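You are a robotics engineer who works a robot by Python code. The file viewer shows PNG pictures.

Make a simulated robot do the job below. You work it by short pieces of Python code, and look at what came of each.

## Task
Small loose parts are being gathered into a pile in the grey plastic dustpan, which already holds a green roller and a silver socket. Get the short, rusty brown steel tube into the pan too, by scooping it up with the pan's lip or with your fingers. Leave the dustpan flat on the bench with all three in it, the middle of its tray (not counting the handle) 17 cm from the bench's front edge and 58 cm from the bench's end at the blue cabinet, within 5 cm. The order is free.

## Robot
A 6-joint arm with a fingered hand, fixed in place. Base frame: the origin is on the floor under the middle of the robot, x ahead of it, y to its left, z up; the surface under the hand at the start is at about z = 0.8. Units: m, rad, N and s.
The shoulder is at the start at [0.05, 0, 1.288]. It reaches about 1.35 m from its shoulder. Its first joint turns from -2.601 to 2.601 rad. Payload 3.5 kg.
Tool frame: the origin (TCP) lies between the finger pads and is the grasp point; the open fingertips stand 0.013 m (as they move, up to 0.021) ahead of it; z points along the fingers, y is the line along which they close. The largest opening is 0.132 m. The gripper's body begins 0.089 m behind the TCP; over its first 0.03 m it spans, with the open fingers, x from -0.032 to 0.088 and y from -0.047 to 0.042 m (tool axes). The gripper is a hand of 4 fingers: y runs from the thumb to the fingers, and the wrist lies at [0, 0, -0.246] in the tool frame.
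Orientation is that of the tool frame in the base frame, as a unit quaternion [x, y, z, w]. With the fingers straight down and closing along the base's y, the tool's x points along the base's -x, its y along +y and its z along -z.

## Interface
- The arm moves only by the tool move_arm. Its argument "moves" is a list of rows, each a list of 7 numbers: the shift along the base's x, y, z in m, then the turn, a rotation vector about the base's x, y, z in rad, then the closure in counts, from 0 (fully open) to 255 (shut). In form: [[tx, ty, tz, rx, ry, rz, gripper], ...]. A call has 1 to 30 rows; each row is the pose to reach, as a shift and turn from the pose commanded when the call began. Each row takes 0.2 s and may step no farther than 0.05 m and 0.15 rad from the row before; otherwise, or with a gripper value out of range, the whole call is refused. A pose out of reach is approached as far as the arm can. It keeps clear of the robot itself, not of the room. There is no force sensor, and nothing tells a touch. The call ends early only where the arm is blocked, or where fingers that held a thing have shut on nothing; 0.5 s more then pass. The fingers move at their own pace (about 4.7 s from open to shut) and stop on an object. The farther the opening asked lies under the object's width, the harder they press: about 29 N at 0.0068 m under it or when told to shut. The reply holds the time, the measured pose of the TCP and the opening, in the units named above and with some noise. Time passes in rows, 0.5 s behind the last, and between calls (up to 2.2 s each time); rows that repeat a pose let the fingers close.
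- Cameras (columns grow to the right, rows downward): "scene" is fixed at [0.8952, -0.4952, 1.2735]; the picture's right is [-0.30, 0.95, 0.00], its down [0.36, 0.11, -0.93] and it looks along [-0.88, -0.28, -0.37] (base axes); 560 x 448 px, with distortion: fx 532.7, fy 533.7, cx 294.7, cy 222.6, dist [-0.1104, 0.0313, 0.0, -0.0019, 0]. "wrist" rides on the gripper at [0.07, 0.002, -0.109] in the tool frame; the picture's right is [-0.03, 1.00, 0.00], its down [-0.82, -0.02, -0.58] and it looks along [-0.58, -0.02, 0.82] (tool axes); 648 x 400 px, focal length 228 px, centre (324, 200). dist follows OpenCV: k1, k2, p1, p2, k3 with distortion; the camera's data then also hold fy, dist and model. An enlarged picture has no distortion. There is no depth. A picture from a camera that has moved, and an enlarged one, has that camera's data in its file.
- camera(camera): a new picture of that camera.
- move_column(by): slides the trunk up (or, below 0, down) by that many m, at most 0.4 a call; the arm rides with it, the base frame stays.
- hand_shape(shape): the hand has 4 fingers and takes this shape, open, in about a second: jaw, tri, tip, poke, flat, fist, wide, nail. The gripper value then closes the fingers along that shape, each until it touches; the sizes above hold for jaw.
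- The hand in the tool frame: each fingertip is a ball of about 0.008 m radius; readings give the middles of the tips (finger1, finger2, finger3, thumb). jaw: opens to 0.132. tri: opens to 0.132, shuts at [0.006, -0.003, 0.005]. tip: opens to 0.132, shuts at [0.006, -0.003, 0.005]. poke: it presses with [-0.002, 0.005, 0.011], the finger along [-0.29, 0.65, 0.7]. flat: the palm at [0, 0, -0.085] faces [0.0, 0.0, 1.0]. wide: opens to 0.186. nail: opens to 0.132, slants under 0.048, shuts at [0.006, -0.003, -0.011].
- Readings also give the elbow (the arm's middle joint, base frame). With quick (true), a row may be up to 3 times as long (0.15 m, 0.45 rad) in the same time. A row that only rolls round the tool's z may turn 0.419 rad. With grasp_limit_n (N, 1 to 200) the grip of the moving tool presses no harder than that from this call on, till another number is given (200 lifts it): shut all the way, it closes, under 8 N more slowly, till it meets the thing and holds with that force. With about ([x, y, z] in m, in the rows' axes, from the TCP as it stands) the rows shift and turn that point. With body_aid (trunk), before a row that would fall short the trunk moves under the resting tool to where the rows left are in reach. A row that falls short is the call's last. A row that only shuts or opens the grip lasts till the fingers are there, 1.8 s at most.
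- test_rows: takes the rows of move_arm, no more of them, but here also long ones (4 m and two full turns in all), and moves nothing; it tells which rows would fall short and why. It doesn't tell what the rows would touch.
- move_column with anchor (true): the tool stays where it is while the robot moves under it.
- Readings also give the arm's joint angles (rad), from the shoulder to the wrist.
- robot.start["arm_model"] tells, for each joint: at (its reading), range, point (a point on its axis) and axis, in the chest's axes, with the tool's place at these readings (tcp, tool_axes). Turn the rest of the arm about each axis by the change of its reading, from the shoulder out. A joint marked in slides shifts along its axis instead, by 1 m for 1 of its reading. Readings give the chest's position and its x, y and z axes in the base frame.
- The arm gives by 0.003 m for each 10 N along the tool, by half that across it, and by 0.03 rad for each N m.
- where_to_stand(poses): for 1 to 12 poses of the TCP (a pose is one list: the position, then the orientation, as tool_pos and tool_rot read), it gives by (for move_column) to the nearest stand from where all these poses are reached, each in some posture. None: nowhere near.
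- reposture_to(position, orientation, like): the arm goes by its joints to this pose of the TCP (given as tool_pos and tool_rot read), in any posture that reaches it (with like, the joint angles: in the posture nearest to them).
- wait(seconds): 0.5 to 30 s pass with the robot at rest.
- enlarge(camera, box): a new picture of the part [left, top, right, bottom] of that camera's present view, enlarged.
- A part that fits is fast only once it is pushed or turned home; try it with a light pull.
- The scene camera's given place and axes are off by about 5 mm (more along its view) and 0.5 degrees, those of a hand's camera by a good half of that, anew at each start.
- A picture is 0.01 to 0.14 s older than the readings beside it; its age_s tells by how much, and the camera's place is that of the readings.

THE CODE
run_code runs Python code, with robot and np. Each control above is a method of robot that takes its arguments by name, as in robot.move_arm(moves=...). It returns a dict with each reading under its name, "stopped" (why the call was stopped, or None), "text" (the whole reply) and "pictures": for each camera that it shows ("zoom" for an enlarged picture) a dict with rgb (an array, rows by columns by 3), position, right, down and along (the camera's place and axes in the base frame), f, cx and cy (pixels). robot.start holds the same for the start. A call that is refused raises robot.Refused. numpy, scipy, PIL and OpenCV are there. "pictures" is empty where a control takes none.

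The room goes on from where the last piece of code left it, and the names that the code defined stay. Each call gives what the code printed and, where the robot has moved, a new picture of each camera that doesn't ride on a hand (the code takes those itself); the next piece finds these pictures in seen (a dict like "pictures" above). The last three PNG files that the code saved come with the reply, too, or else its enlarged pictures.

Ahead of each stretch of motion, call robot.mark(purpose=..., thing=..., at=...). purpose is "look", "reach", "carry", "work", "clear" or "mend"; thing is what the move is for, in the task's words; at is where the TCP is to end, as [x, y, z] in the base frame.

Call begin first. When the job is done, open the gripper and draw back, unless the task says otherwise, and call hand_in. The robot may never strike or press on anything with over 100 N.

Request:
begin()

```text
The code runs in /workdir/runs/start0.
time: 0.0
tool_pos: [0.177, -0.6194, 1.0415]
tool_rot: [0.0, 1.0, 0.0, 0.0]
grip_width: 0.1317
shape: jaw
fingertips: [[0.018, 0.0736, 0.0047], [-0.0179, 0.0735, 0.0045], [-0.018, -0.074, 0.0049], [0.0179, -0.0741, 0.0046]]
joint angles: [1.37, 0.0, 0.077, 0.077, 0.0, -1.571, -2.939]
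elbow: [0.1561, -0.5209, 1.2882]
trunk travel left (down, up): [-0.953, 0.017]
chest position: [-0.0006, -0.0004, 1.288]
chest axes: [[1.0, -0.0004, 0.0], [0.0004, 1.0, 0.0], [0.0, 0.0, 1.0]]
at 0 s; pictures: scene
```

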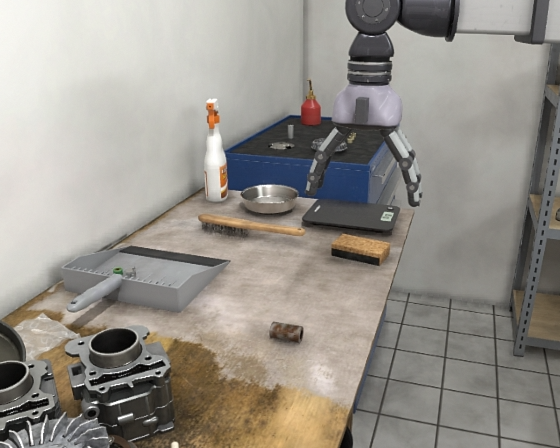

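```python
from PIL import Image
import json
print({k:v for k,v in robot.start.items() if k not in ('pictures',)})
s=robot.start['pictures']['scene']
print({k:v for k,v in s.items() if k!='rgb'})
w=robot.camera(camera='wrist')
wp=w['pictures']['wrist']
print({k:v for k,v in wp.items() if k!='rgb'})
Image.fromarray(wp['rgb']).resize((1296,800),Image.LANCZOS).save('w0.png')
Image.fromarray(s['rgb']).resize((1120,896),Image.LANCZOS).save('s0.png')
```

```text
{'stopped': None, 'text': 'time: 0.0\ntool_pos: [0.177, -0.6194, 1.0415]\ntool_rot: [0.0, 1.0, 0.0, 0.0]\ngrip_width: 0.1317\nshape: jaw\nfingertips: [[0.018, 0.0736, 0.0047], [-0.0179, 0.0735, 0.0045], [-0.018, -0.074, 0.0049], [0.0179, -0.0741, 0.0046]]\njoint angles: [1.37, 0.0, 0.077, 0.077, 0.0, -1.571, -2.939]\nelbow: [0.1561, -0.5209, 1.2882]\ntrunk travel left (down, up): [-0.953, 0.017]\nchest position: [-0.0006, -0.0004, 1.288]\nchest axes: [[1.0, -0.0004, 0.0], [0.0004, 1.0, 0.0], [0.0, 0.0, 1.0]]', 'time': 0.0, 'tool_pos': [0.177, -0.6194, 1.0415], 'tool_rot': [0.0, 1.0, 0.0, 0.0], 'grip_width': 0.1317, 'shape': 'jaw', 'fingertips': [[0.018, 0.0736, 0.0047], [-0.0179, 0.0735, 0.0045], [-0.018, -0.074, 0.0049], [0.0179, -0.0741, 0.0046]], 'joint angles': [1.37, 0.0, 0.077, 0.077, 0.0, -1.571, -2.939], 'elbow': [0.1561, -0.5209, 1.2882], 'trunk travel left (down, up)': [-0.953, 0.017], 'chest position': [-0.0006, -0.0004, 1.288], 'chest axes': [[1.0, -0.0004, 0.0], [0.0004, 1.0, 0.0], [0.0, 0.0, 1.0]], 'arm_model': {'at': [1.36939, 0.0, 0.0761, 0.0761, -0.00017, -1.5708, -2.93966], 'range': [[-2.56563, 2.56563], [0.0, 0.0], [0.0, 0.31416], [0.0, 0.31416], [-2.86234, 2.86234], [-2.00713, 2.00713], [-3.00197, 3.00197]], 'point': [[0.05, 0.0, -0.11], [0.05, 0.0, 0.0], [0.1373, -0.4273, 0.0], [0.1565, -0.5215, 0.0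], [0.1565, -0.5215, 0.0], [0.1765, -0.6194, 0.0], [0.1765, -0.6194, -0.065]], 'axis': [[0.0, 0.0, -1.0], [0.0, 0.0, 0.0], [0.2001, -0.9798, 0.0], [0.2001, -0.9798, 0.0], [0.2001, -0.9798, 0.0], [-0.9798, -0.2001, 0.0001], [-0.0001, 0.0, -1.0]], 'slides': [False, False, True, True, False, False, False], 'tcp': [0.1765, -0.6194, -0.2463], 'tool_axes': [[-1.0, 0.0004, 0.0001], [0.0004, 1.0, 0.0], [-0.0001, 0.0, -1.0]]}}
{'position': array([ 0.8952, -0.4952,  1.2735]), 'right': array([-0.3013,  0.9535,  0.    ]), 'down': array([ 0.3569,  0.1128, -0.9273]), 'along': array([-0.8842, -0.2794, -0.3743]), 'f': 532.7, 'cx': 294.7, 'cy': 222.6, 'fy': 533.7, 'dist': array([-0.1104,  0.0313,  0.    , -0.0019,  0.    ]), 'model': 'radial', 'age_s': 0.117}
{'position': array([ 0.1066, -0.6173,  1.1512]), 'right': array([ 2.670e-02,  9.997e-01, -3.000e-04]), 'down': array([ 0.8163, -0.0216,  0.5772]), 'along': array([ 0.577 , -0.0157, -0.8166]), 'f': 228.2, 'cx': 324.0, 'cy': 200.0, 'age_s': 0.034}
at 0 s; pictures: w0.png, s0.png
```

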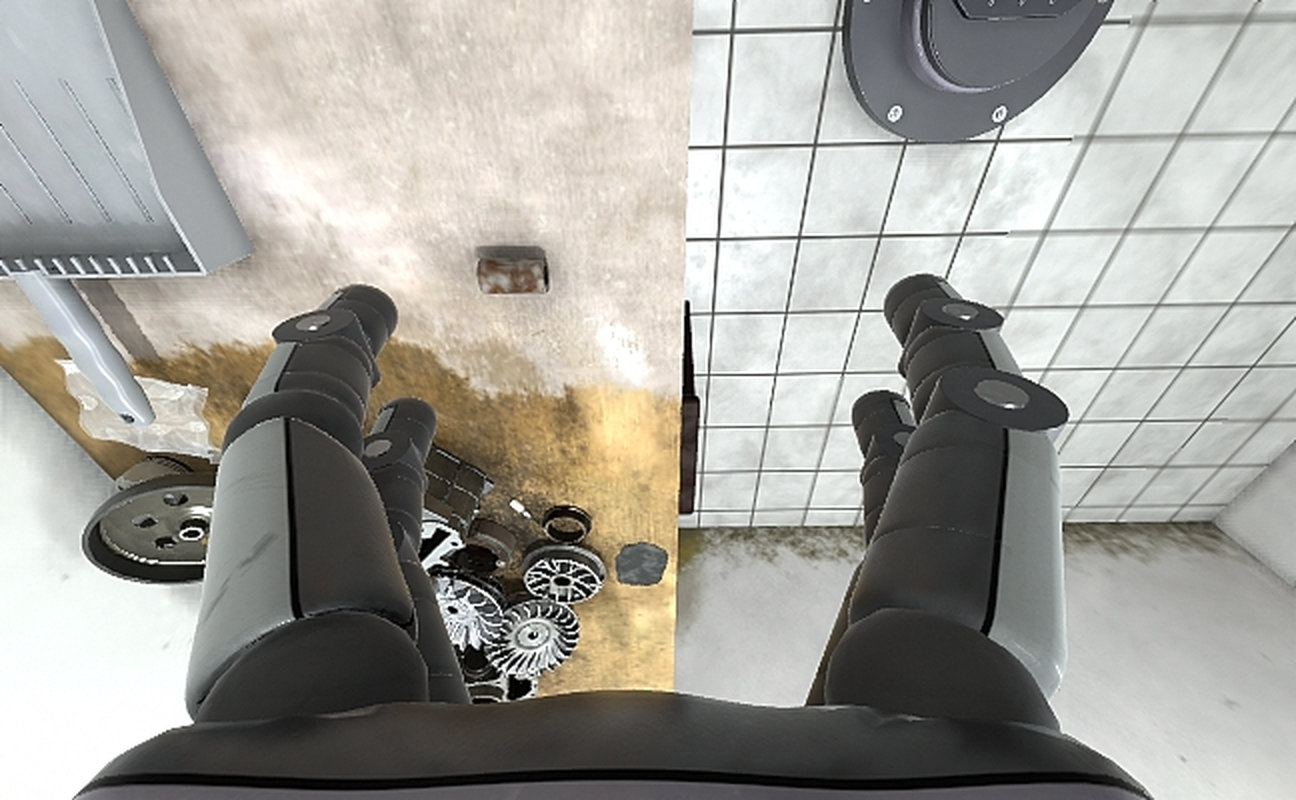

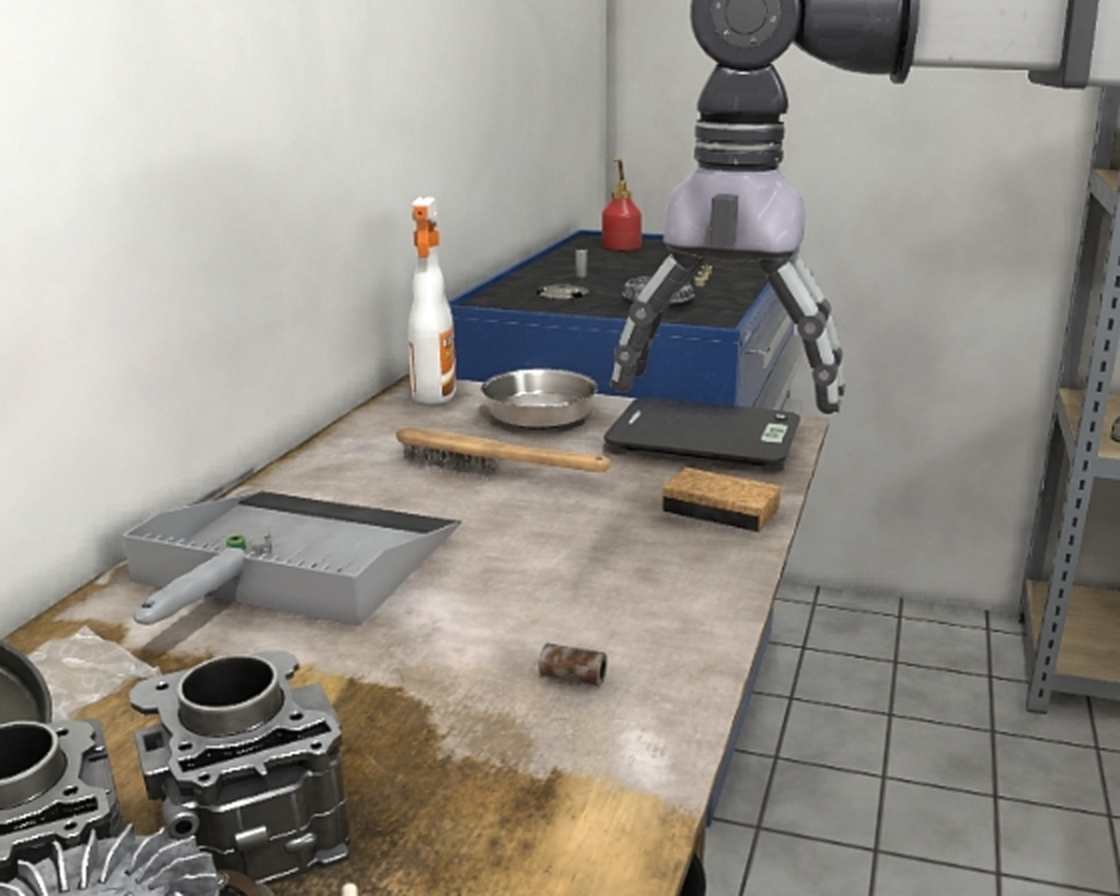

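```python
import cv2
S=robot.start['pictures']['scene']; W0=wp
def ray(c,u,v):
    if 'dist' in c and c.get('dist') is not None:
        K=np.array([[c['f'],0,c['cx']],[0,c.get('fy',c['f']),c['cy']],[0,0,1]])
        x,y=cv2.undistortPoints(np.array([[[u,v]]],float),K,np.array(c['dist'],float))[0,0]
    else:
        x=(u-c['cx'])/c['f']; y=(v-c['cy'])/c.get('fy',c['f'])
    d=np.array(c['along'])+x*np.array(c['right'])+y*np.array(c['down'])
    return np.array(c['position']),d/np.linalg.norm(d)
def onz(c,u,v,z=0.8):
    o,d=ray(c,u,v); return o+d*(z-o[2])/d[2]
def proj(c,p):
    q=np.array(p)-np.array(c['position'])
    x=q@c['right']/(q@c['along']); y=q@c['down']/(q@c['along'])
    if 'dist' in c and c.get('dist') is not None:
        k1,k2,p1,p2,k3=c['dist']; r=x*x+y*y; f=1+k1*r+k2*r*r
        x,y=x*f+2*p1*x*y+p2*(r+2*x*x), y*f+p1*(r+2*y*y)+2*p2*x*y
    return np.array([c['cx']+c['f']*x,c['cy']+c.get('fy',c['f'])*y])
def tri(*obs):
    A=np.zeros((3,3));b=np.zeros(3);R=[]
    for c,u,v in obs:
        o,d=ray(c,u,v);M=np.eye(3)-np.outer(d,d);A+=M;b+=M@o;R.append((M,o))
    p=np.linalg.solve(A,b)
    return p,[round(float(np.linalg.norm(M@(p-o))),4) for M,o in R]
def zoom(cam,box,name):
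    z=robot.enlarge(camera=cam,box=box)['pictures']['zoom']
    Image.fromarray(z['rgb']).save(name); print(name,z['rgb'].shape,{k:v for k,v in z.items() if k!='rgb'})
    return z
np.set_printoptions(precision=4,suppress=True)
Z1=zoom('scene',[50,200,240,340],'z1.png')
Z2=zoom('scene',[240,295,335,370],'z2.png')
Z3=zoom('scene',[180,150,430,290],'z3.png')
```

```text
z1.png (445, 560, 3) {'position': array([ 0.8952, -0.4952,  1.2735]), 'right': array([-0.3013,  0.9535,  0.    ]), 'down': array([ 0.3569,  0.1128, -0.9273]), 'along': array([-0.8842, -0.2794, -0.3743]), 'f': 1520.0, 'cx': 716.1, 'cy': 83.9, 'age_s': 0.117}
z2.png (445, 560, 3) {'position': array([ 0.8952, -0.4952,  1.2735]), 'right': array([-0.3013,  0.9535,  0.    ]), 'down': array([ 0.3569,  0.1128, -0.9273]), 'along': array([-0.8842, -0.2794, -0.3743]), 'f': 3112.7, 'cx': 321.8, 'cy': -422.7, 'age_s': 0.117}
z3.png (445, 560, 3) {'position': array([ 0.8952, -0.4952,  1.2735]), 'right': array([-0.3013,  0.9535,  0.    ]), 'down': array([ 0.3569,  0.1128, -0.9273]), 'along': array([-0.8842, -0.2794, -0.3743]), 'f': 1183.2, 'cx': 256.1, 'cy': 228.5, 'age_s': 0.117}
at 0 s; pictures: z1.png, z2.png, z3.png
```

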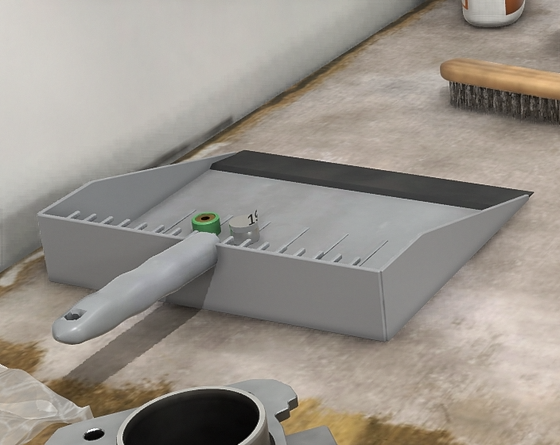

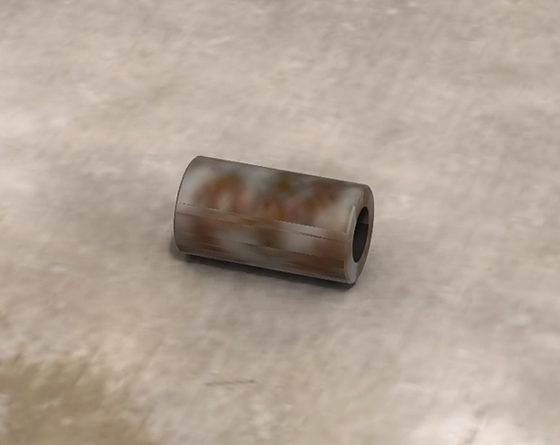

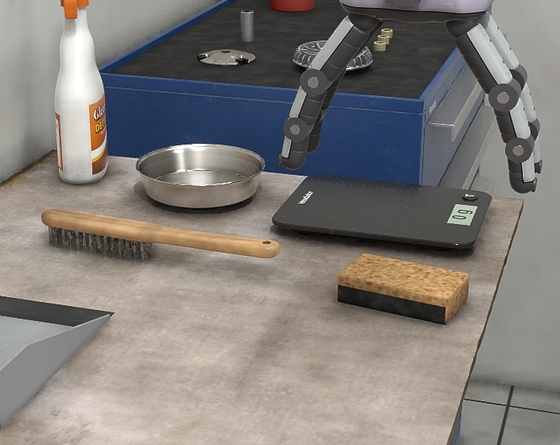

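```python
Z4=zoom('wrist',[0,40,200,240],'z4.png')
Z5=zoom('wrist',[215,110,305,165],'z5.png')
Z6=zoom('scene',[55,250,150,325],'z6.png')
```

```text
z4.png (400, 648, 3) {'position': array([ 0.1066, -0.6173,  1.1512]), 'right': array([ 0.0267,  0.9997, -0.0003]), 'down': array([ 0.8163, -0.0216,  0.5772]), 'along': array([ 0.577 , -0.0157, -0.8166]), 'f': 456.3, 'cx': 648.0, 'cy': 320.0, 'age_s': 0.034}
z5.png (400, 648, 3) {'position': array([ 0.1066, -0.6173,  1.1512]), 'right': array([ 0.0267,  0.9997, -0.0003]), 'down': array([ 0.8163, -0.0216,  0.5772]), 'along': array([ 0.577 , -0.0157, -0.8166]), 'f': 1642.8, 'cx': 784.8, 'cy': 650.0, 'age_s': 0.034}
z6.png (445, 560, 3) {'position': array([ 0.8952, -0.4952,  1.2735]), 'right': array([-0.3013,  0.9535,  0.    ]), 'down': array([ 0.3569,  0.1128, -0.9273]), 'along': array([-0.8842, -0.2794, -0.3743]), 'f': 2991.8, 'cx': 1377.9, 'cy': -148.9, 'age_s': 0.117}
at 0 s; pictures: z4.png, z5.png, z6.png
```

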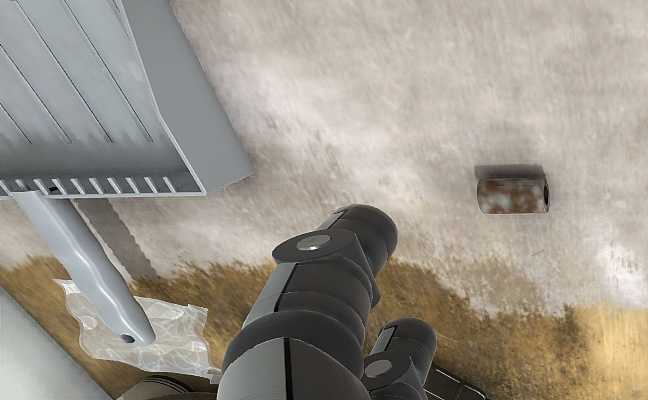

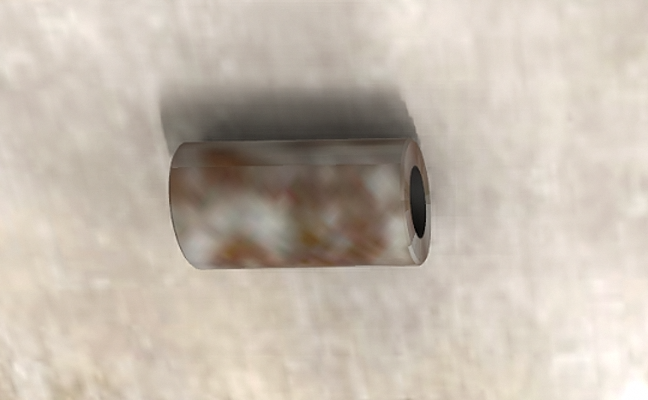

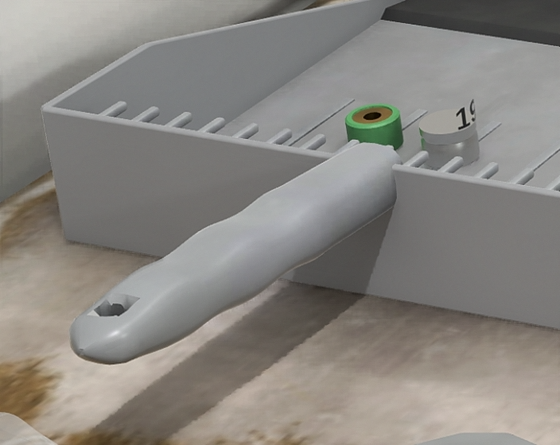

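```python
print('tube end',tri((Z2,361,233.5),(Z5,417.5,202)))
print('pan back bottom corner',tri((Z1,387,341),(Z4,253,173)))
print('pan back top corner',tri((Z1,381,272),(Z4,204,194)))
print('handle hole',tri((Z6,115,306),(Z4,127,338)))
for z in (0.79,0.8,0.81):
    print('z',z)
    print(' front edge wrist',[onz(W0,u/2,v/2,z)[:2] for u,v in [(692,10),(686,250),(680,450),(675,680)]])
    print(' front edge scene',[onz(S,u/2,v/2,z)[:2] for u,v in [(829,420),(775,600),(706,812),(685,890)]])
    print(' end',[onz(Z3,u,v,z)[:2] for u,v in [(523,199),(495,196),(280,173),(120,156),(55,151)]])
    print(' pan',[onz(Z1,u,v,z)[:2] for u,v in [(387,341),(48,281),(244,150),(533,192)]])
    print(' wall edge',[onz(S,u/2,v/2,z)[:2] for u,v in [(405,378),(210,497),(5,637)]])
```

```text
tube end (array([ 0.2292, -0.6972,  0.8071]), [0.0024, 0.0024])
pan back bottom corner (array([ 0.2088, -0.921 ,  0.7959]), [0.0046, 0.0046])
pan back top corner (array([ 0.2084, -0.9209,  0.8428]), [0.0049, 0.0049])
handle hole (array([ 0.32  , -1.0415,  0.8554]), [0.0043, 0.0043])
z 0.79
 front edge wrist [array([ 0.0741, -0.59  ]), array([ 0.2182, -0.5905]), array([ 0.427 , -0.5924]), array([ 0.9496, -0.5937])]
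 front edge scene [array([-0.4237, -0.586 ]), array([ 0.0556, -0.586 ]), array([ 0.3455, -0.588 ]), array([ 0.4171, -0.5856])]
 end [array([-0.428 , -0.5876]), array([-0.4283, -0.6199]), array([-0.4305, -0.8832]), array([-0.4319, -1.0983]), array([-0.4253, -1.1873])]
 pan [array([ 0.2047, -0.9201]), array([ 0.2055, -1.1638]), array([-0.0087, -1.1606]), array([-0.0081, -0.9194])]
 wall edge [array([-0.4132, -1.1874]), array([ 0.0223, -1.2063]), array([ 0.3228, -1.2017])]
z 0.8
 front edge wrist [array([ 0.075 , -0.5907]), array([ 0.2151, -0.5913]), array([ 0.4181, -0.593 ]), array([ 0.9262, -0.5944])]
 front edge scene [array([-0.3964, -0.5841]), array([ 0.073 , -0.5841]), array([ 0.3568, -0.5861]), array([ 0.427 , -0.5838])]
 end [array([-0.4006, -0.5857]), array([-0.4009, -0.6173]), array([-0.4031, -0.8751]), array([-0.4045, -1.0858]), array([-0.398, -1.173])]
 pan [array([ 0.2189, -0.9113]), array([ 0.2197, -1.15  ]), array([ 0.01  , -1.1469]), array([ 0.0106, -0.9106])]
 wall edge [array([-0.3862, -1.173 ]), array([ 0.0403, -1.1916]), array([ 0.3346, -1.1871])]
z 0.81
 front edge wrist [array([ 0.0759, -0.5915]), array([ 0.212, -0.592]), array([ 0.4093, -0.5937]), array([ 0.9029, -0.595 ])]
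 front edge scene [array([-0.3691, -0.5822]), array([ 0.0904, -0.5822]), array([ 0.3682, -0.5842]), array([ 0.4368, -0.5819])]
 end [array([-0.3732, -0.5838]), array([-0.3735, -0.6148]), array([-0.3757, -0.8671]), array([-0.377 , -1.0733]), array([-0.3707, -1.1587])]
 pan [array([ 0.2332, -0.9025]), array([ 0.234 , -1.1361]), array([ 0.0287, -1.1331]), array([ 0.0292, -0.9018])]
 wall edge [array([-0.3591, -1.1587]), array([ 0.0584, -1.1769]), array([ 0.3465, -1.1724])]
at 0 s; pictures: none, as the robot has not moved
```

```python
Z7=zoom('scene',[295,130,435,220],'z7.png')
from scipy.spatial.transform import Rotation as R
def tips(r):
    Rm=R.from_quat(r['tool_rot']).as_matrix()
    return [np.array(r['tool_pos'])+Rm@np.array(t) for t in r['fingertips']]
im=cv2.resize(Z7['rgb'],None,fx=2,fy=2,interpolation=cv2.INTER_CUBIC)
for t in tips(robot.start):
    p=proj(Z7,t); rad=0.008*Z7['f']/((t-Z7['position'])@Z7['along']); print(t,p,rad)
    cv2.circle(im,(int(p[0]*2),int(p[1]*2)),int(rad*2),(255,0,0),1)
Image.fromarray(im).save('z7.png')
print(robot.test_rows(moves=[[0.052,-0.10,-0.11,0,0,-1.57,120],[0.052,-0.10,-0.23,0,0,-1.57,120],[0.0,-0.37,-0.13,0,0,-1.57,120],[-0.03,-0.37,-0.22,0,0,-1.75,120],[0.08,-0.42,-0.1,0,0,0,120],[0.08,-0.42,-0.2,0,0,0,120],[0.15,-0.14,-0.2,0,0,0,120]])['text'])
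Z8=zoom('scene',[0,300,200,448],'z8.png')
```

```text
z7.png (445, 560, 3) {'position': array([ 0.8952, -0.4952,  1.2735]), 'right': array([-0.3013,  0.9535,  0.    ]), 'down': array([ 0.3569,  0.1128, -0.9273]), 'along': array([-0.8842, -0.2794, -0.3743]), 'f': 2102.8, 'cx': -1.1, 'cy': 412.3, 'age_s': 0.117}
[ 0.159  -0.5458  1.0368] [483.1661 275.6844] 22.320274416883436
[ 0.1949 -0.5459  1.037 ] [472.706  306.4174] 23.303183288476955
[ 0.195  -0.6934  1.0366] [ 59.481  267.4202] 22.04292255891674
[ 0.1591 -0.6935  1.0369] [ 85.4325 238.5275] 21.16493661074813
would fall short: row 1, 2, 3, 4, 5, 6, 7 (row 1: the arm can't take that pose from this posture; short by 0.156 m and 1.553 rad; the last pose is in reach with the trunk moved by -0.2 m; with body_aid the robot looks for a place from which the rows are in reach)
fingertips at the last pose, as now bent (base frame): [[0.309, -0.685, 0.837], [0.345, -0.685, 0.837], [0.344, -0.833, 0.837], [0.308, -0.833, 0.837]]
z8.png (445, 560, 3) {'position': array([ 0.8952, -0.4952,  1.2735]), 'right': array([-0.3013,  0.9535,  0.    ]), 'down': array([ 0.3569,  0.1128, -0.9273]), 'along': array([-0.8842, -0.2794, -0.3743]), 'f': 1395.5, 'cx': 809.1, 'cy': -188.5, 'age_s': 0.117}
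at 0 s; pictures: scene, z7.png, z8.png
```

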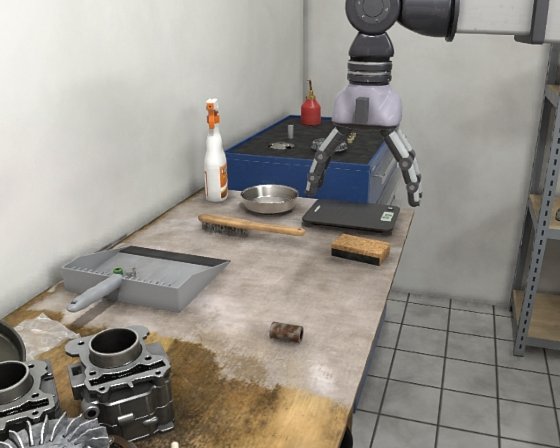

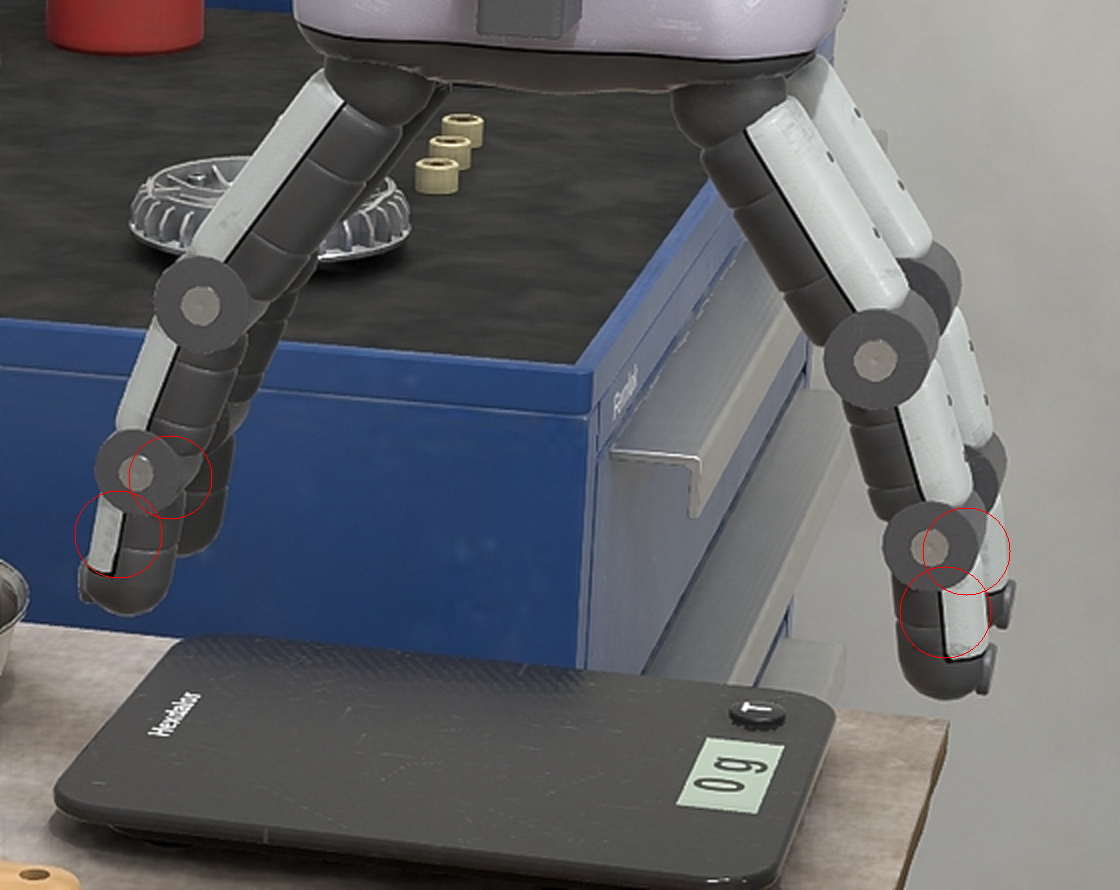

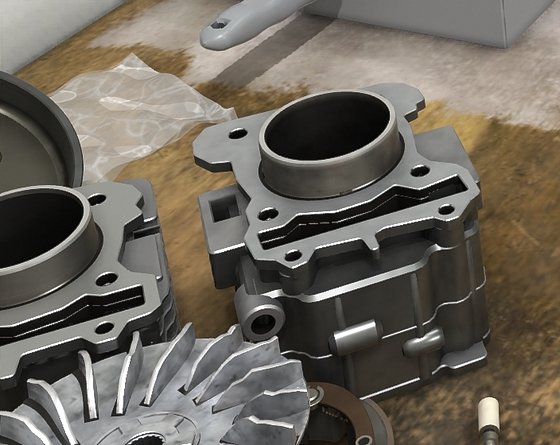

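```python
for m in ([0.05,-0.1,0,0,0,0,0],[0.05,-0.1,0,0,0,-1.57,0],[0,0,-0.01,0,0,0,0],[0,0,-0.03,0,0,0,0],[0,0,-0.05,0,0,0,0],[0,0,-0.08,0,0,0,0],[0,0,-0.12,0,0,0,0],[0,0,-0.23,0,0,0,0],[0.05,-0.1,-0.03,0,0,-1.57,0],[0.05,-0.42,0,0,0,0,0]):
    print(m,robot.test_rows(moves=[m])['text'].split('\n')[0])
print(robot.where_to_stand(poses=[[0.229,-0.72,0.81,0.7071,0.7071,0,0]])['text'])
print(robot.where_to_stand(poses=[[0.229,-0.72,0.81,0.7071,0.7071,0,0],[0.229,-0.72,0.89,0.7071,0.7071,0,0]])['text'])
import inspect
print([a for a in dir(robot) if not a.startswith('_')])
```

```text
[0.05, -0.1, 0, 0, 0, 0, 0] every row is in reach
[0.05, -0.1, 0, 0, 0, -1.57, 0] every row is in reach
[0, 0, -0.01, 0, 0, 0, 0] would fall short: row 1 (row 1: the arm can't take that pose from this posture; short by 0.01 m and 0.0 rad; no clear posture reaches the last pose from here; with body_aid the robot looks for a place from which the rows are in reach)
[0, 0, -0.03, 0, 0, 0, 0] would fall short: row 1 (row 1: the arm can't take that pose from this posture; short by 0.03 m and 0.0 rad; no clear posture reaches the last pose from here; with body_aid the robot looks for a place from which the rows are in reach)
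[0, 0, -0.05, 0, 0, 0, 0] would fall short: row 1 (row 1: the arm can't take that pose from this posture; short by 0.05 m and 0.0 rad; the last pose is in reach with the trunk moved by -0.05 m; with body_aid the robot looks for a place from which the rows are in reach)
[0, 0, -0.08, 0, 0, 0, 0] would fall short: row 1 (row 1: the arm can't take that pose from this posture; short by 0.08 m and 0.0 rad; no clear posture reaches the last pose from here; with body_aid the robot looks for a place from which the rows are in reach)
[0, 0, -0.12, 0, 0, 0, 0] would fall short: row 1 (row 1: the arm can't take that pose from this posture; short by 0.12 m and 0.0 rad; no clear posture reaches the last pose from here; with body_aid the robot looks for a place from which the rows are in reach)
[0, 0, -0.23, 0, 0, 0, 0] would fall short: row 1 (row 1: the arm can't take that pose from this posture; short by 0.23 m and 0.0 rad; no clear posture reaches the last pose from here; with body_aid the robot looks for a place from which the rows are in reach)
[0.05, -0.1, -0.03, 0, 0, -1.57, 0] would fall short: row 1 (row 1: the arm can't take that pose from this posture; short by 0.109 m and 1.484 rad; no clear posture reaches the last pose from here; with body_aid the robot looks for a place from which the rows are in reach)
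[0.05, -0.42, 0, 0, 0, 0, 0] every row is in reach
by: None
by: None
['Refused', 'start']
at 0 s; pictures: scene
```

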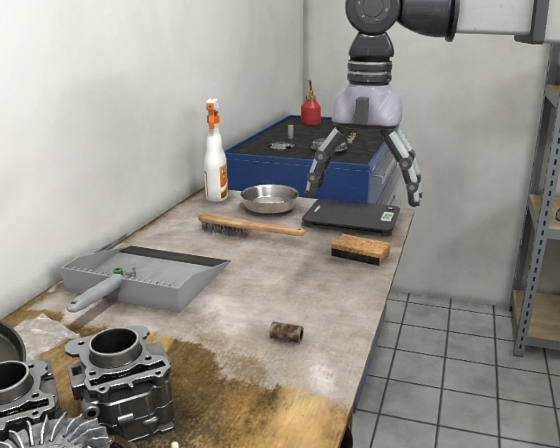

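```python
from scipy.optimize import least_squares
def adj(c,dp,dr):
    c=dict(c);Rm=R.from_rotvec(dr).as_matrix()
    c['position']=np.array(c['position'])+dp
    for k in('right','down','along'): c[k]=Rm@np.array(c[k])
    return c
R0=R.from_quat(robot.start['tool_rot']).as_matrix()
T=tips(robot.start)
known=[(T[1],Z7,942/2,655/2),(T[2],Z7,128/2,572/2)]
pts={'tube_end':[('s',Z2,361,233.5),(R0,Z5,417.5,202)],
 'pbb':[('s',Z1,387,341),(R0,Z4,253,173)],
 'pbt':[('s',Z1,381,272),(R0,Z4,204,194)],
 'hole':[('s',Z6,115,306),(R0,Z4,127,338)]}
def fix(k,c,x):
    return adj(c,x[0:3],x[3:6]) if isinstance(k,str) else adj(c,k@x[6:9],k@x[9:12])
def BA(pts,extra=None,nx=0,x0e=()):
    names=list(pts)
    x0=np.concatenate([np.zeros(12)]+[tri(*[o[1:] for o in pts[n]])[0] for n in names]+[np.array(x0e,float)])
    def res(x):
        r=list(x[0:3]/0.005)+list(x[3:6]/0.007)+list(x[6:9]/0.0025)+list(x[9:12]/0.004)
        for p,c,u,v in known: r+=list((proj(fix('s',c,x),p)-[u,v])/c['f']/0.0015)
        for i,n in enumerate(names):
            for k,c,u,v in pts[n]:
                r+=list((proj(fix(k,c,x),x[12+3*i:15+3*i])-[u,v])/c['f']/(0.001 if isinstance(k,str) else 0.0025))
        if extra: r+=extra(x)
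        return np.array(r)
    s=least_squares(res,x0,x_scale=0.01)
    print('cost',s.cost,'cal',s.x[:12])
    out={n:s.x[12+3*i:15+3*i] for i,n in enumerate(names)}
    for n in out: print(n,out[n])
    return s.x,out
X,P=BA(pts)
zc=P['tube_end'][2]
c=fix(R0,Z5,X)
for n,(u,v) in dict(a=(186,143),b=(197,269),c=(413,139),d=(421,265)).items(): print(n,onz(c,u,v,zc))
print(onz(c,191.5,206,zc),onz(c,417,202,zc))
c=fix('s',Z2,X)
print(onz(c,192,204,zc),onz(c,360,234,zc))
print('dia',100/3112.7*((P['tube_end']-c['position'])@c['along']))
```

```text
cost 2.259443852444503 cal [ 0.0023  0.0013  0.0034 -0.0016  0.006   0.0024  0.      0.0014  0.0012
 -0.0015 -0.0005  0.0004]
tube_end [ 0.2273 -0.6963  0.813 ]
pbb [ 0.2079 -0.9197  0.8003]
pbt [ 0.2075 -0.9199  0.8468]
hole [ 0.3194 -1.0414  0.8579]
a [ 0.2135 -0.7419  0.813 ]
b [ 0.2407 -0.746   0.813 ]
c [ 0.214 -0.695  0.813]
d [ 0.2412 -0.6976  0.813 ]
[ 0.2268 -0.7439  0.813 ] [ 0.2273 -0.6963  0.813 ]
[ 0.2276 -0.7437  0.813 ] [ 0.2276 -0.6966  0.813 ]
dia 0.02639884417654221
at 0 s; pictures: none, as the robot has not moved
```

```python
def smooth(n):
    t=np.arange(1,n+1)/n; return t*t*(3-2*t)
def cnt(w): return float(np.clip(255*(1-w/0.132),0,255))
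def show(r): print(r['text'])
def wpic(name):
    r=robot.camera(camera='wrist');c=r['pictures']['wrist']
    Image.fromarray(c['rgb']).resize((1296,800),Image.LANCZOS).save(name);return c
robot.mark(purpose='reach',thing='rusty brown steel tube',at=[0.2273,-0.720,0.817])
d=np.array([0.2273,-0.720])-np.array([0.1765,-0.6194])
n=16
rows=[[d[0]*s,d[1]*s,0,0,0,-np.pi/2*s,round(cnt(0.06)*min(1,(i+1)/14))] for i,s in enumerate(smooth(n))]
r1=robot.move_arm(moves=rows);show(r1)
W1=wpic('w1.png');print({k:v for k,v in W1.items() if k!='rgb'})
```

```text
time: 3.7
tool_pos: [0.2269, -0.72, 1.0408]
tool_rot: [0.706, 0.708, 0.0, -0.001]
grip_width: 0.0596
shape: jaw
fingertips: [[0.0179, 0.0366, 0.0051], [-0.0182, 0.0368, 0.0053], [-0.0181, -0.0372, 0.0056], [0.0185, -0.0373, 0.0049]]
joint angles: [1.33, 0.0, 0.131, 0.131, -0.003, -1.573, -1.33]
elbow: [0.2019, -0.6237, 1.2885]
joints allow a turn about the tool's z of: [4.189, -1.571]
trunk travel left (down, up): [-0.953, 0.017]
chest position: [-0.0006, -0.0004, 1.288]
chest axes: [[1.0, 0.0, 0.0], [0.0, 1.0, 0.0], [0.0, 0.0, 1.0]]
{'position': array([ 0.2309, -0.6506,  1.1496]), 'right': array([ 0.9997, -0.0235, -0.0029]), 'down': array([-0.0175, -0.8168,  0.5766]), 'along': array([-0.0159, -0.5764, -0.817 ]), 'f': 228.2, 'cx': 324.0, 'cy': 200.0, 'age_s': 0.035}
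at 4 s; pictures: scene, w1.png
```

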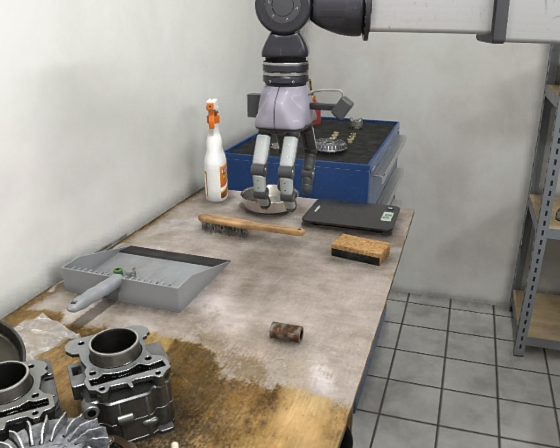

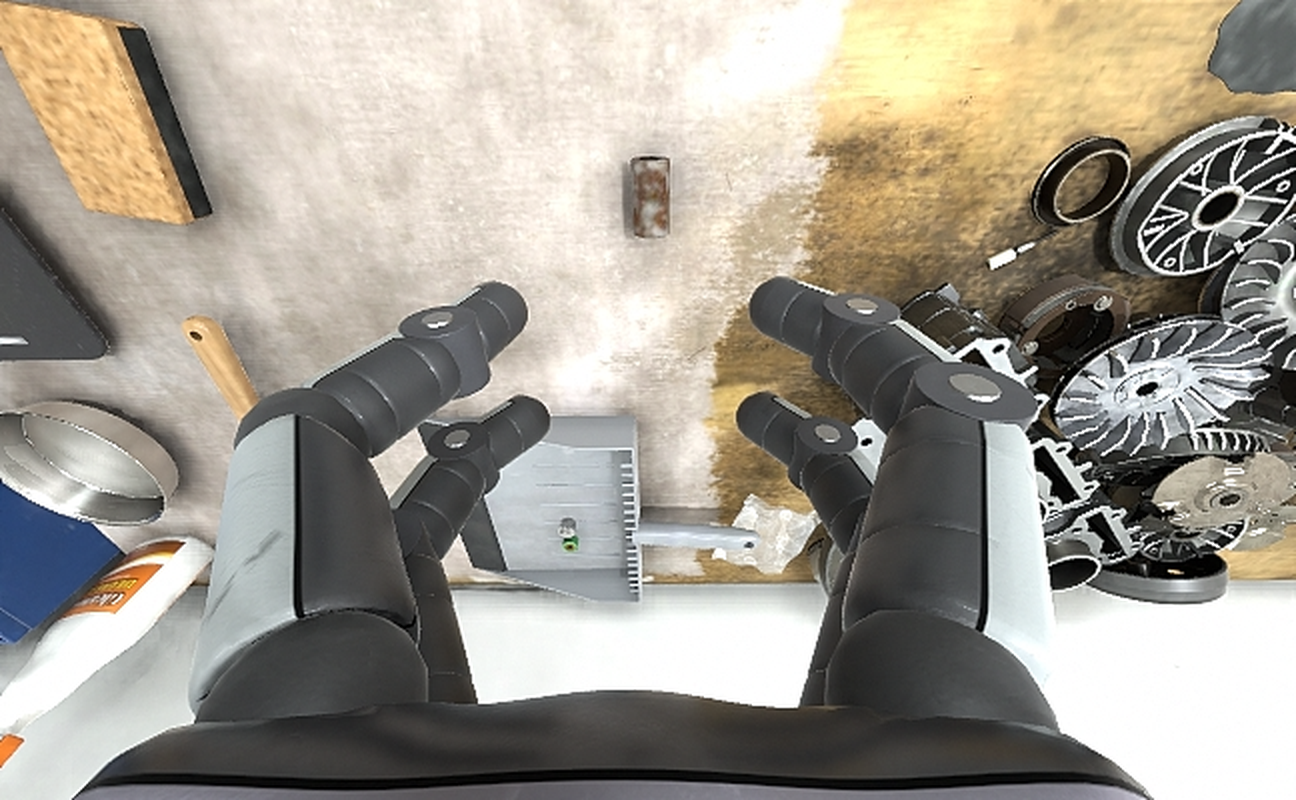

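```python
R1=R.from_euler('z',-np.pi/2).as_matrix()@R0
A1=zoom('wrist',[200,195,390,312],'a1.png')
A2=zoom('wrist',[0,200,160,300],'a2.png')
A3=zoom('wrist',[271,65,379,132],'a3.png')
for a,nm in((A1,'a1.png'),(A2,'a2.png')): Image.fromarray(a['rgb']).resize((1296,800),Image.LANCZOS).save(nm)
```

```text
a1.png (400, 648, 3) {'position': array([ 0.2309, -0.6506,  1.1496]), 'right': array([ 0.9997, -0.0235, -0.0029]), 'down': array([-0.0175, -0.8168,  0.5766]), 'along': array([-0.0159, -0.5764, -0.817 ]), 'f': 778.2, 'cx': 422.9, 'cy': 17.5, 'age_s': 0.035}
a2.png (400, 648, 3) {'position': array([ 0.2309, -0.6506,  1.1496]), 'right': array([ 0.9997, -0.0235, -0.0029]), 'down': array([-0.0175, -0.8168,  0.5766]), 'along': array([-0.0159, -0.5764, -0.817 ]), 'f': 912.7, 'cx': 1296.0, 'cy': 0.0, 'age_s': 0.035}
a3.png (400, 648, 3) {'position': array([ 0.2309, -0.6506,  1.1496]), 'right': array([ 0.9997, -0.0235, -0.0029]), 'down': array([-0.0175, -0.8168,  0.5766]), 'along': array([-0.0159, -0.5764, -0.817 ]), 'f': 1362.2, 'cx': 318.0, 'cy': 806.0, 'age_s': 0.035}
at 4 s; pictures: a3.png, a1.png, a2.png
```

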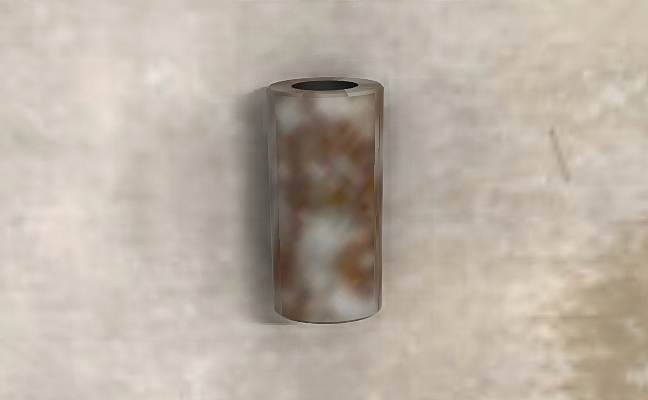

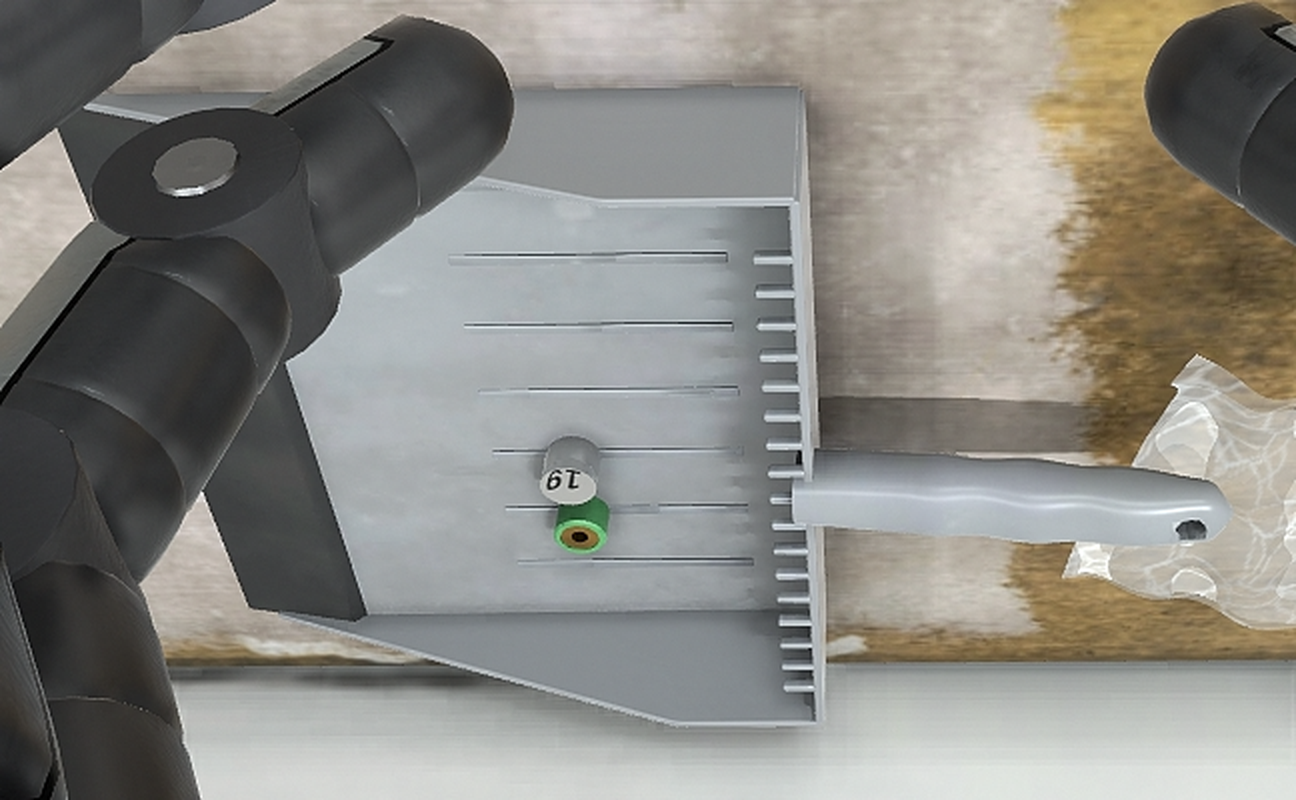

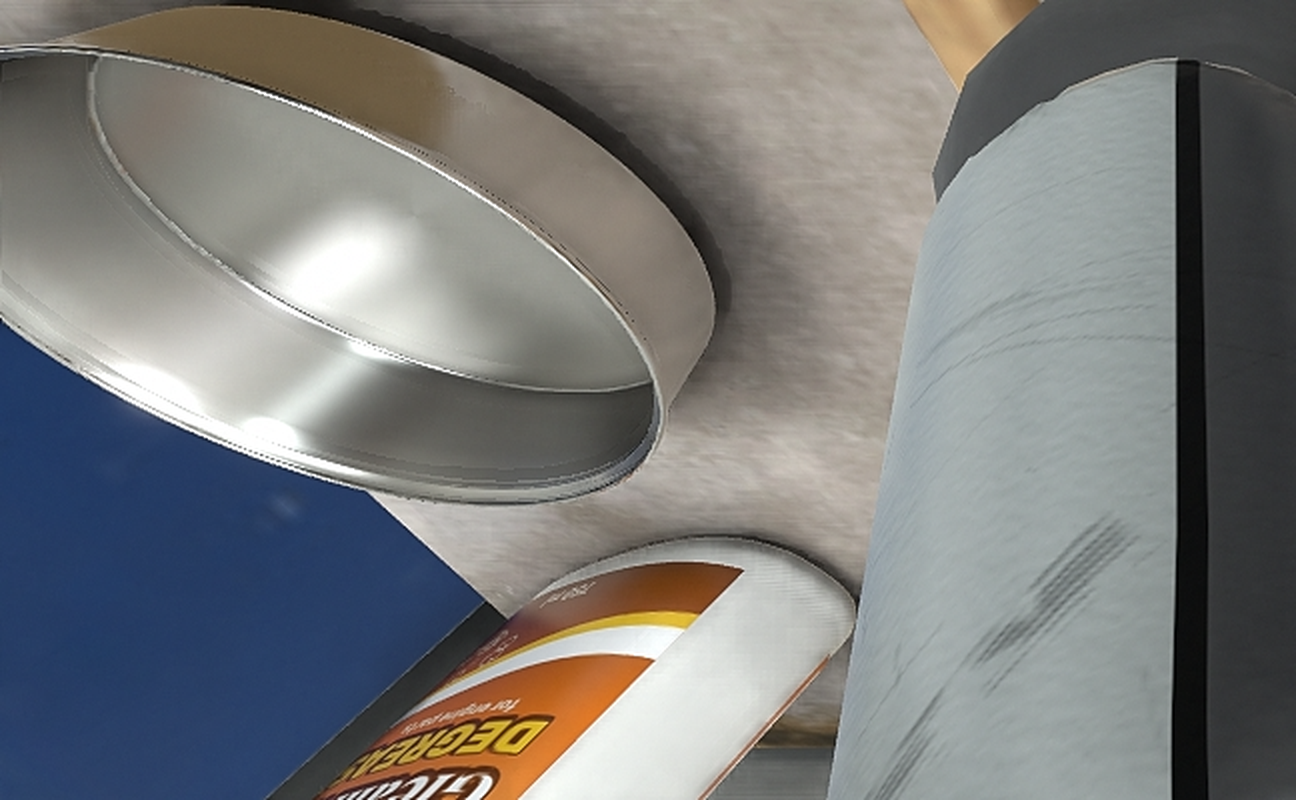

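```python
A4=zoom('wrist',[0,0,200,200],'a4.png')
A5=zoom('scene',[290,185,420,275],'a5.png')
A6=zoom('wrist',[420,60,648,260],'a6.png')
for a,nm in((A4,'a4.png'),(A5,'a5.png'),(A6,'a6.png')): Image.fromarray(cv2.resize(a['rgb'],None,fx=2,fy=2,interpolation=cv2.INTER_CUBIC)).save(nm)
```

```text
a4.png (400, 648, 3) {'position': array([ 0.2309, -0.6506,  1.1496]), 'right': array([ 0.9997, -0.0235, -0.0029]), 'down': array([-0.0175, -0.8168,  0.5766]), 'along': array([-0.0159, -0.5764, -0.817 ]), 'f': 456.3, 'cx': 648.0, 'cy': 400.0, 'age_s': 0.035}
a5.png (445, 560, 3) {'position': array([ 0.8952, -0.4952,  1.2735]), 'right': array([-0.3013,  0.9535,  0.    ]), 'down': array([ 0.3569,  0.1128, -0.9273]), 'along': array([-0.8842, -0.2794, -0.3743]), 'f': 2276.5, 'cx': 19.9, 'cy': 190.8, 'age_s': 0.084}
a6.png (400, 648, 3) {'position': array([ 0.2309, -0.6506,  1.1496]), 'right': array([ 0.9997, -0.0235, -0.0029]), 'down': array([-0.0175, -0.8168,  0.5766]), 'along': array([-0.0159, -0.5764, -0.817 ]), 'f': 456.3, 'cx': 0.0, 'cy': 280.0, 'age_s': 0.035}
at 4 s; pictures: a4.png, a5.png, a6.png
```

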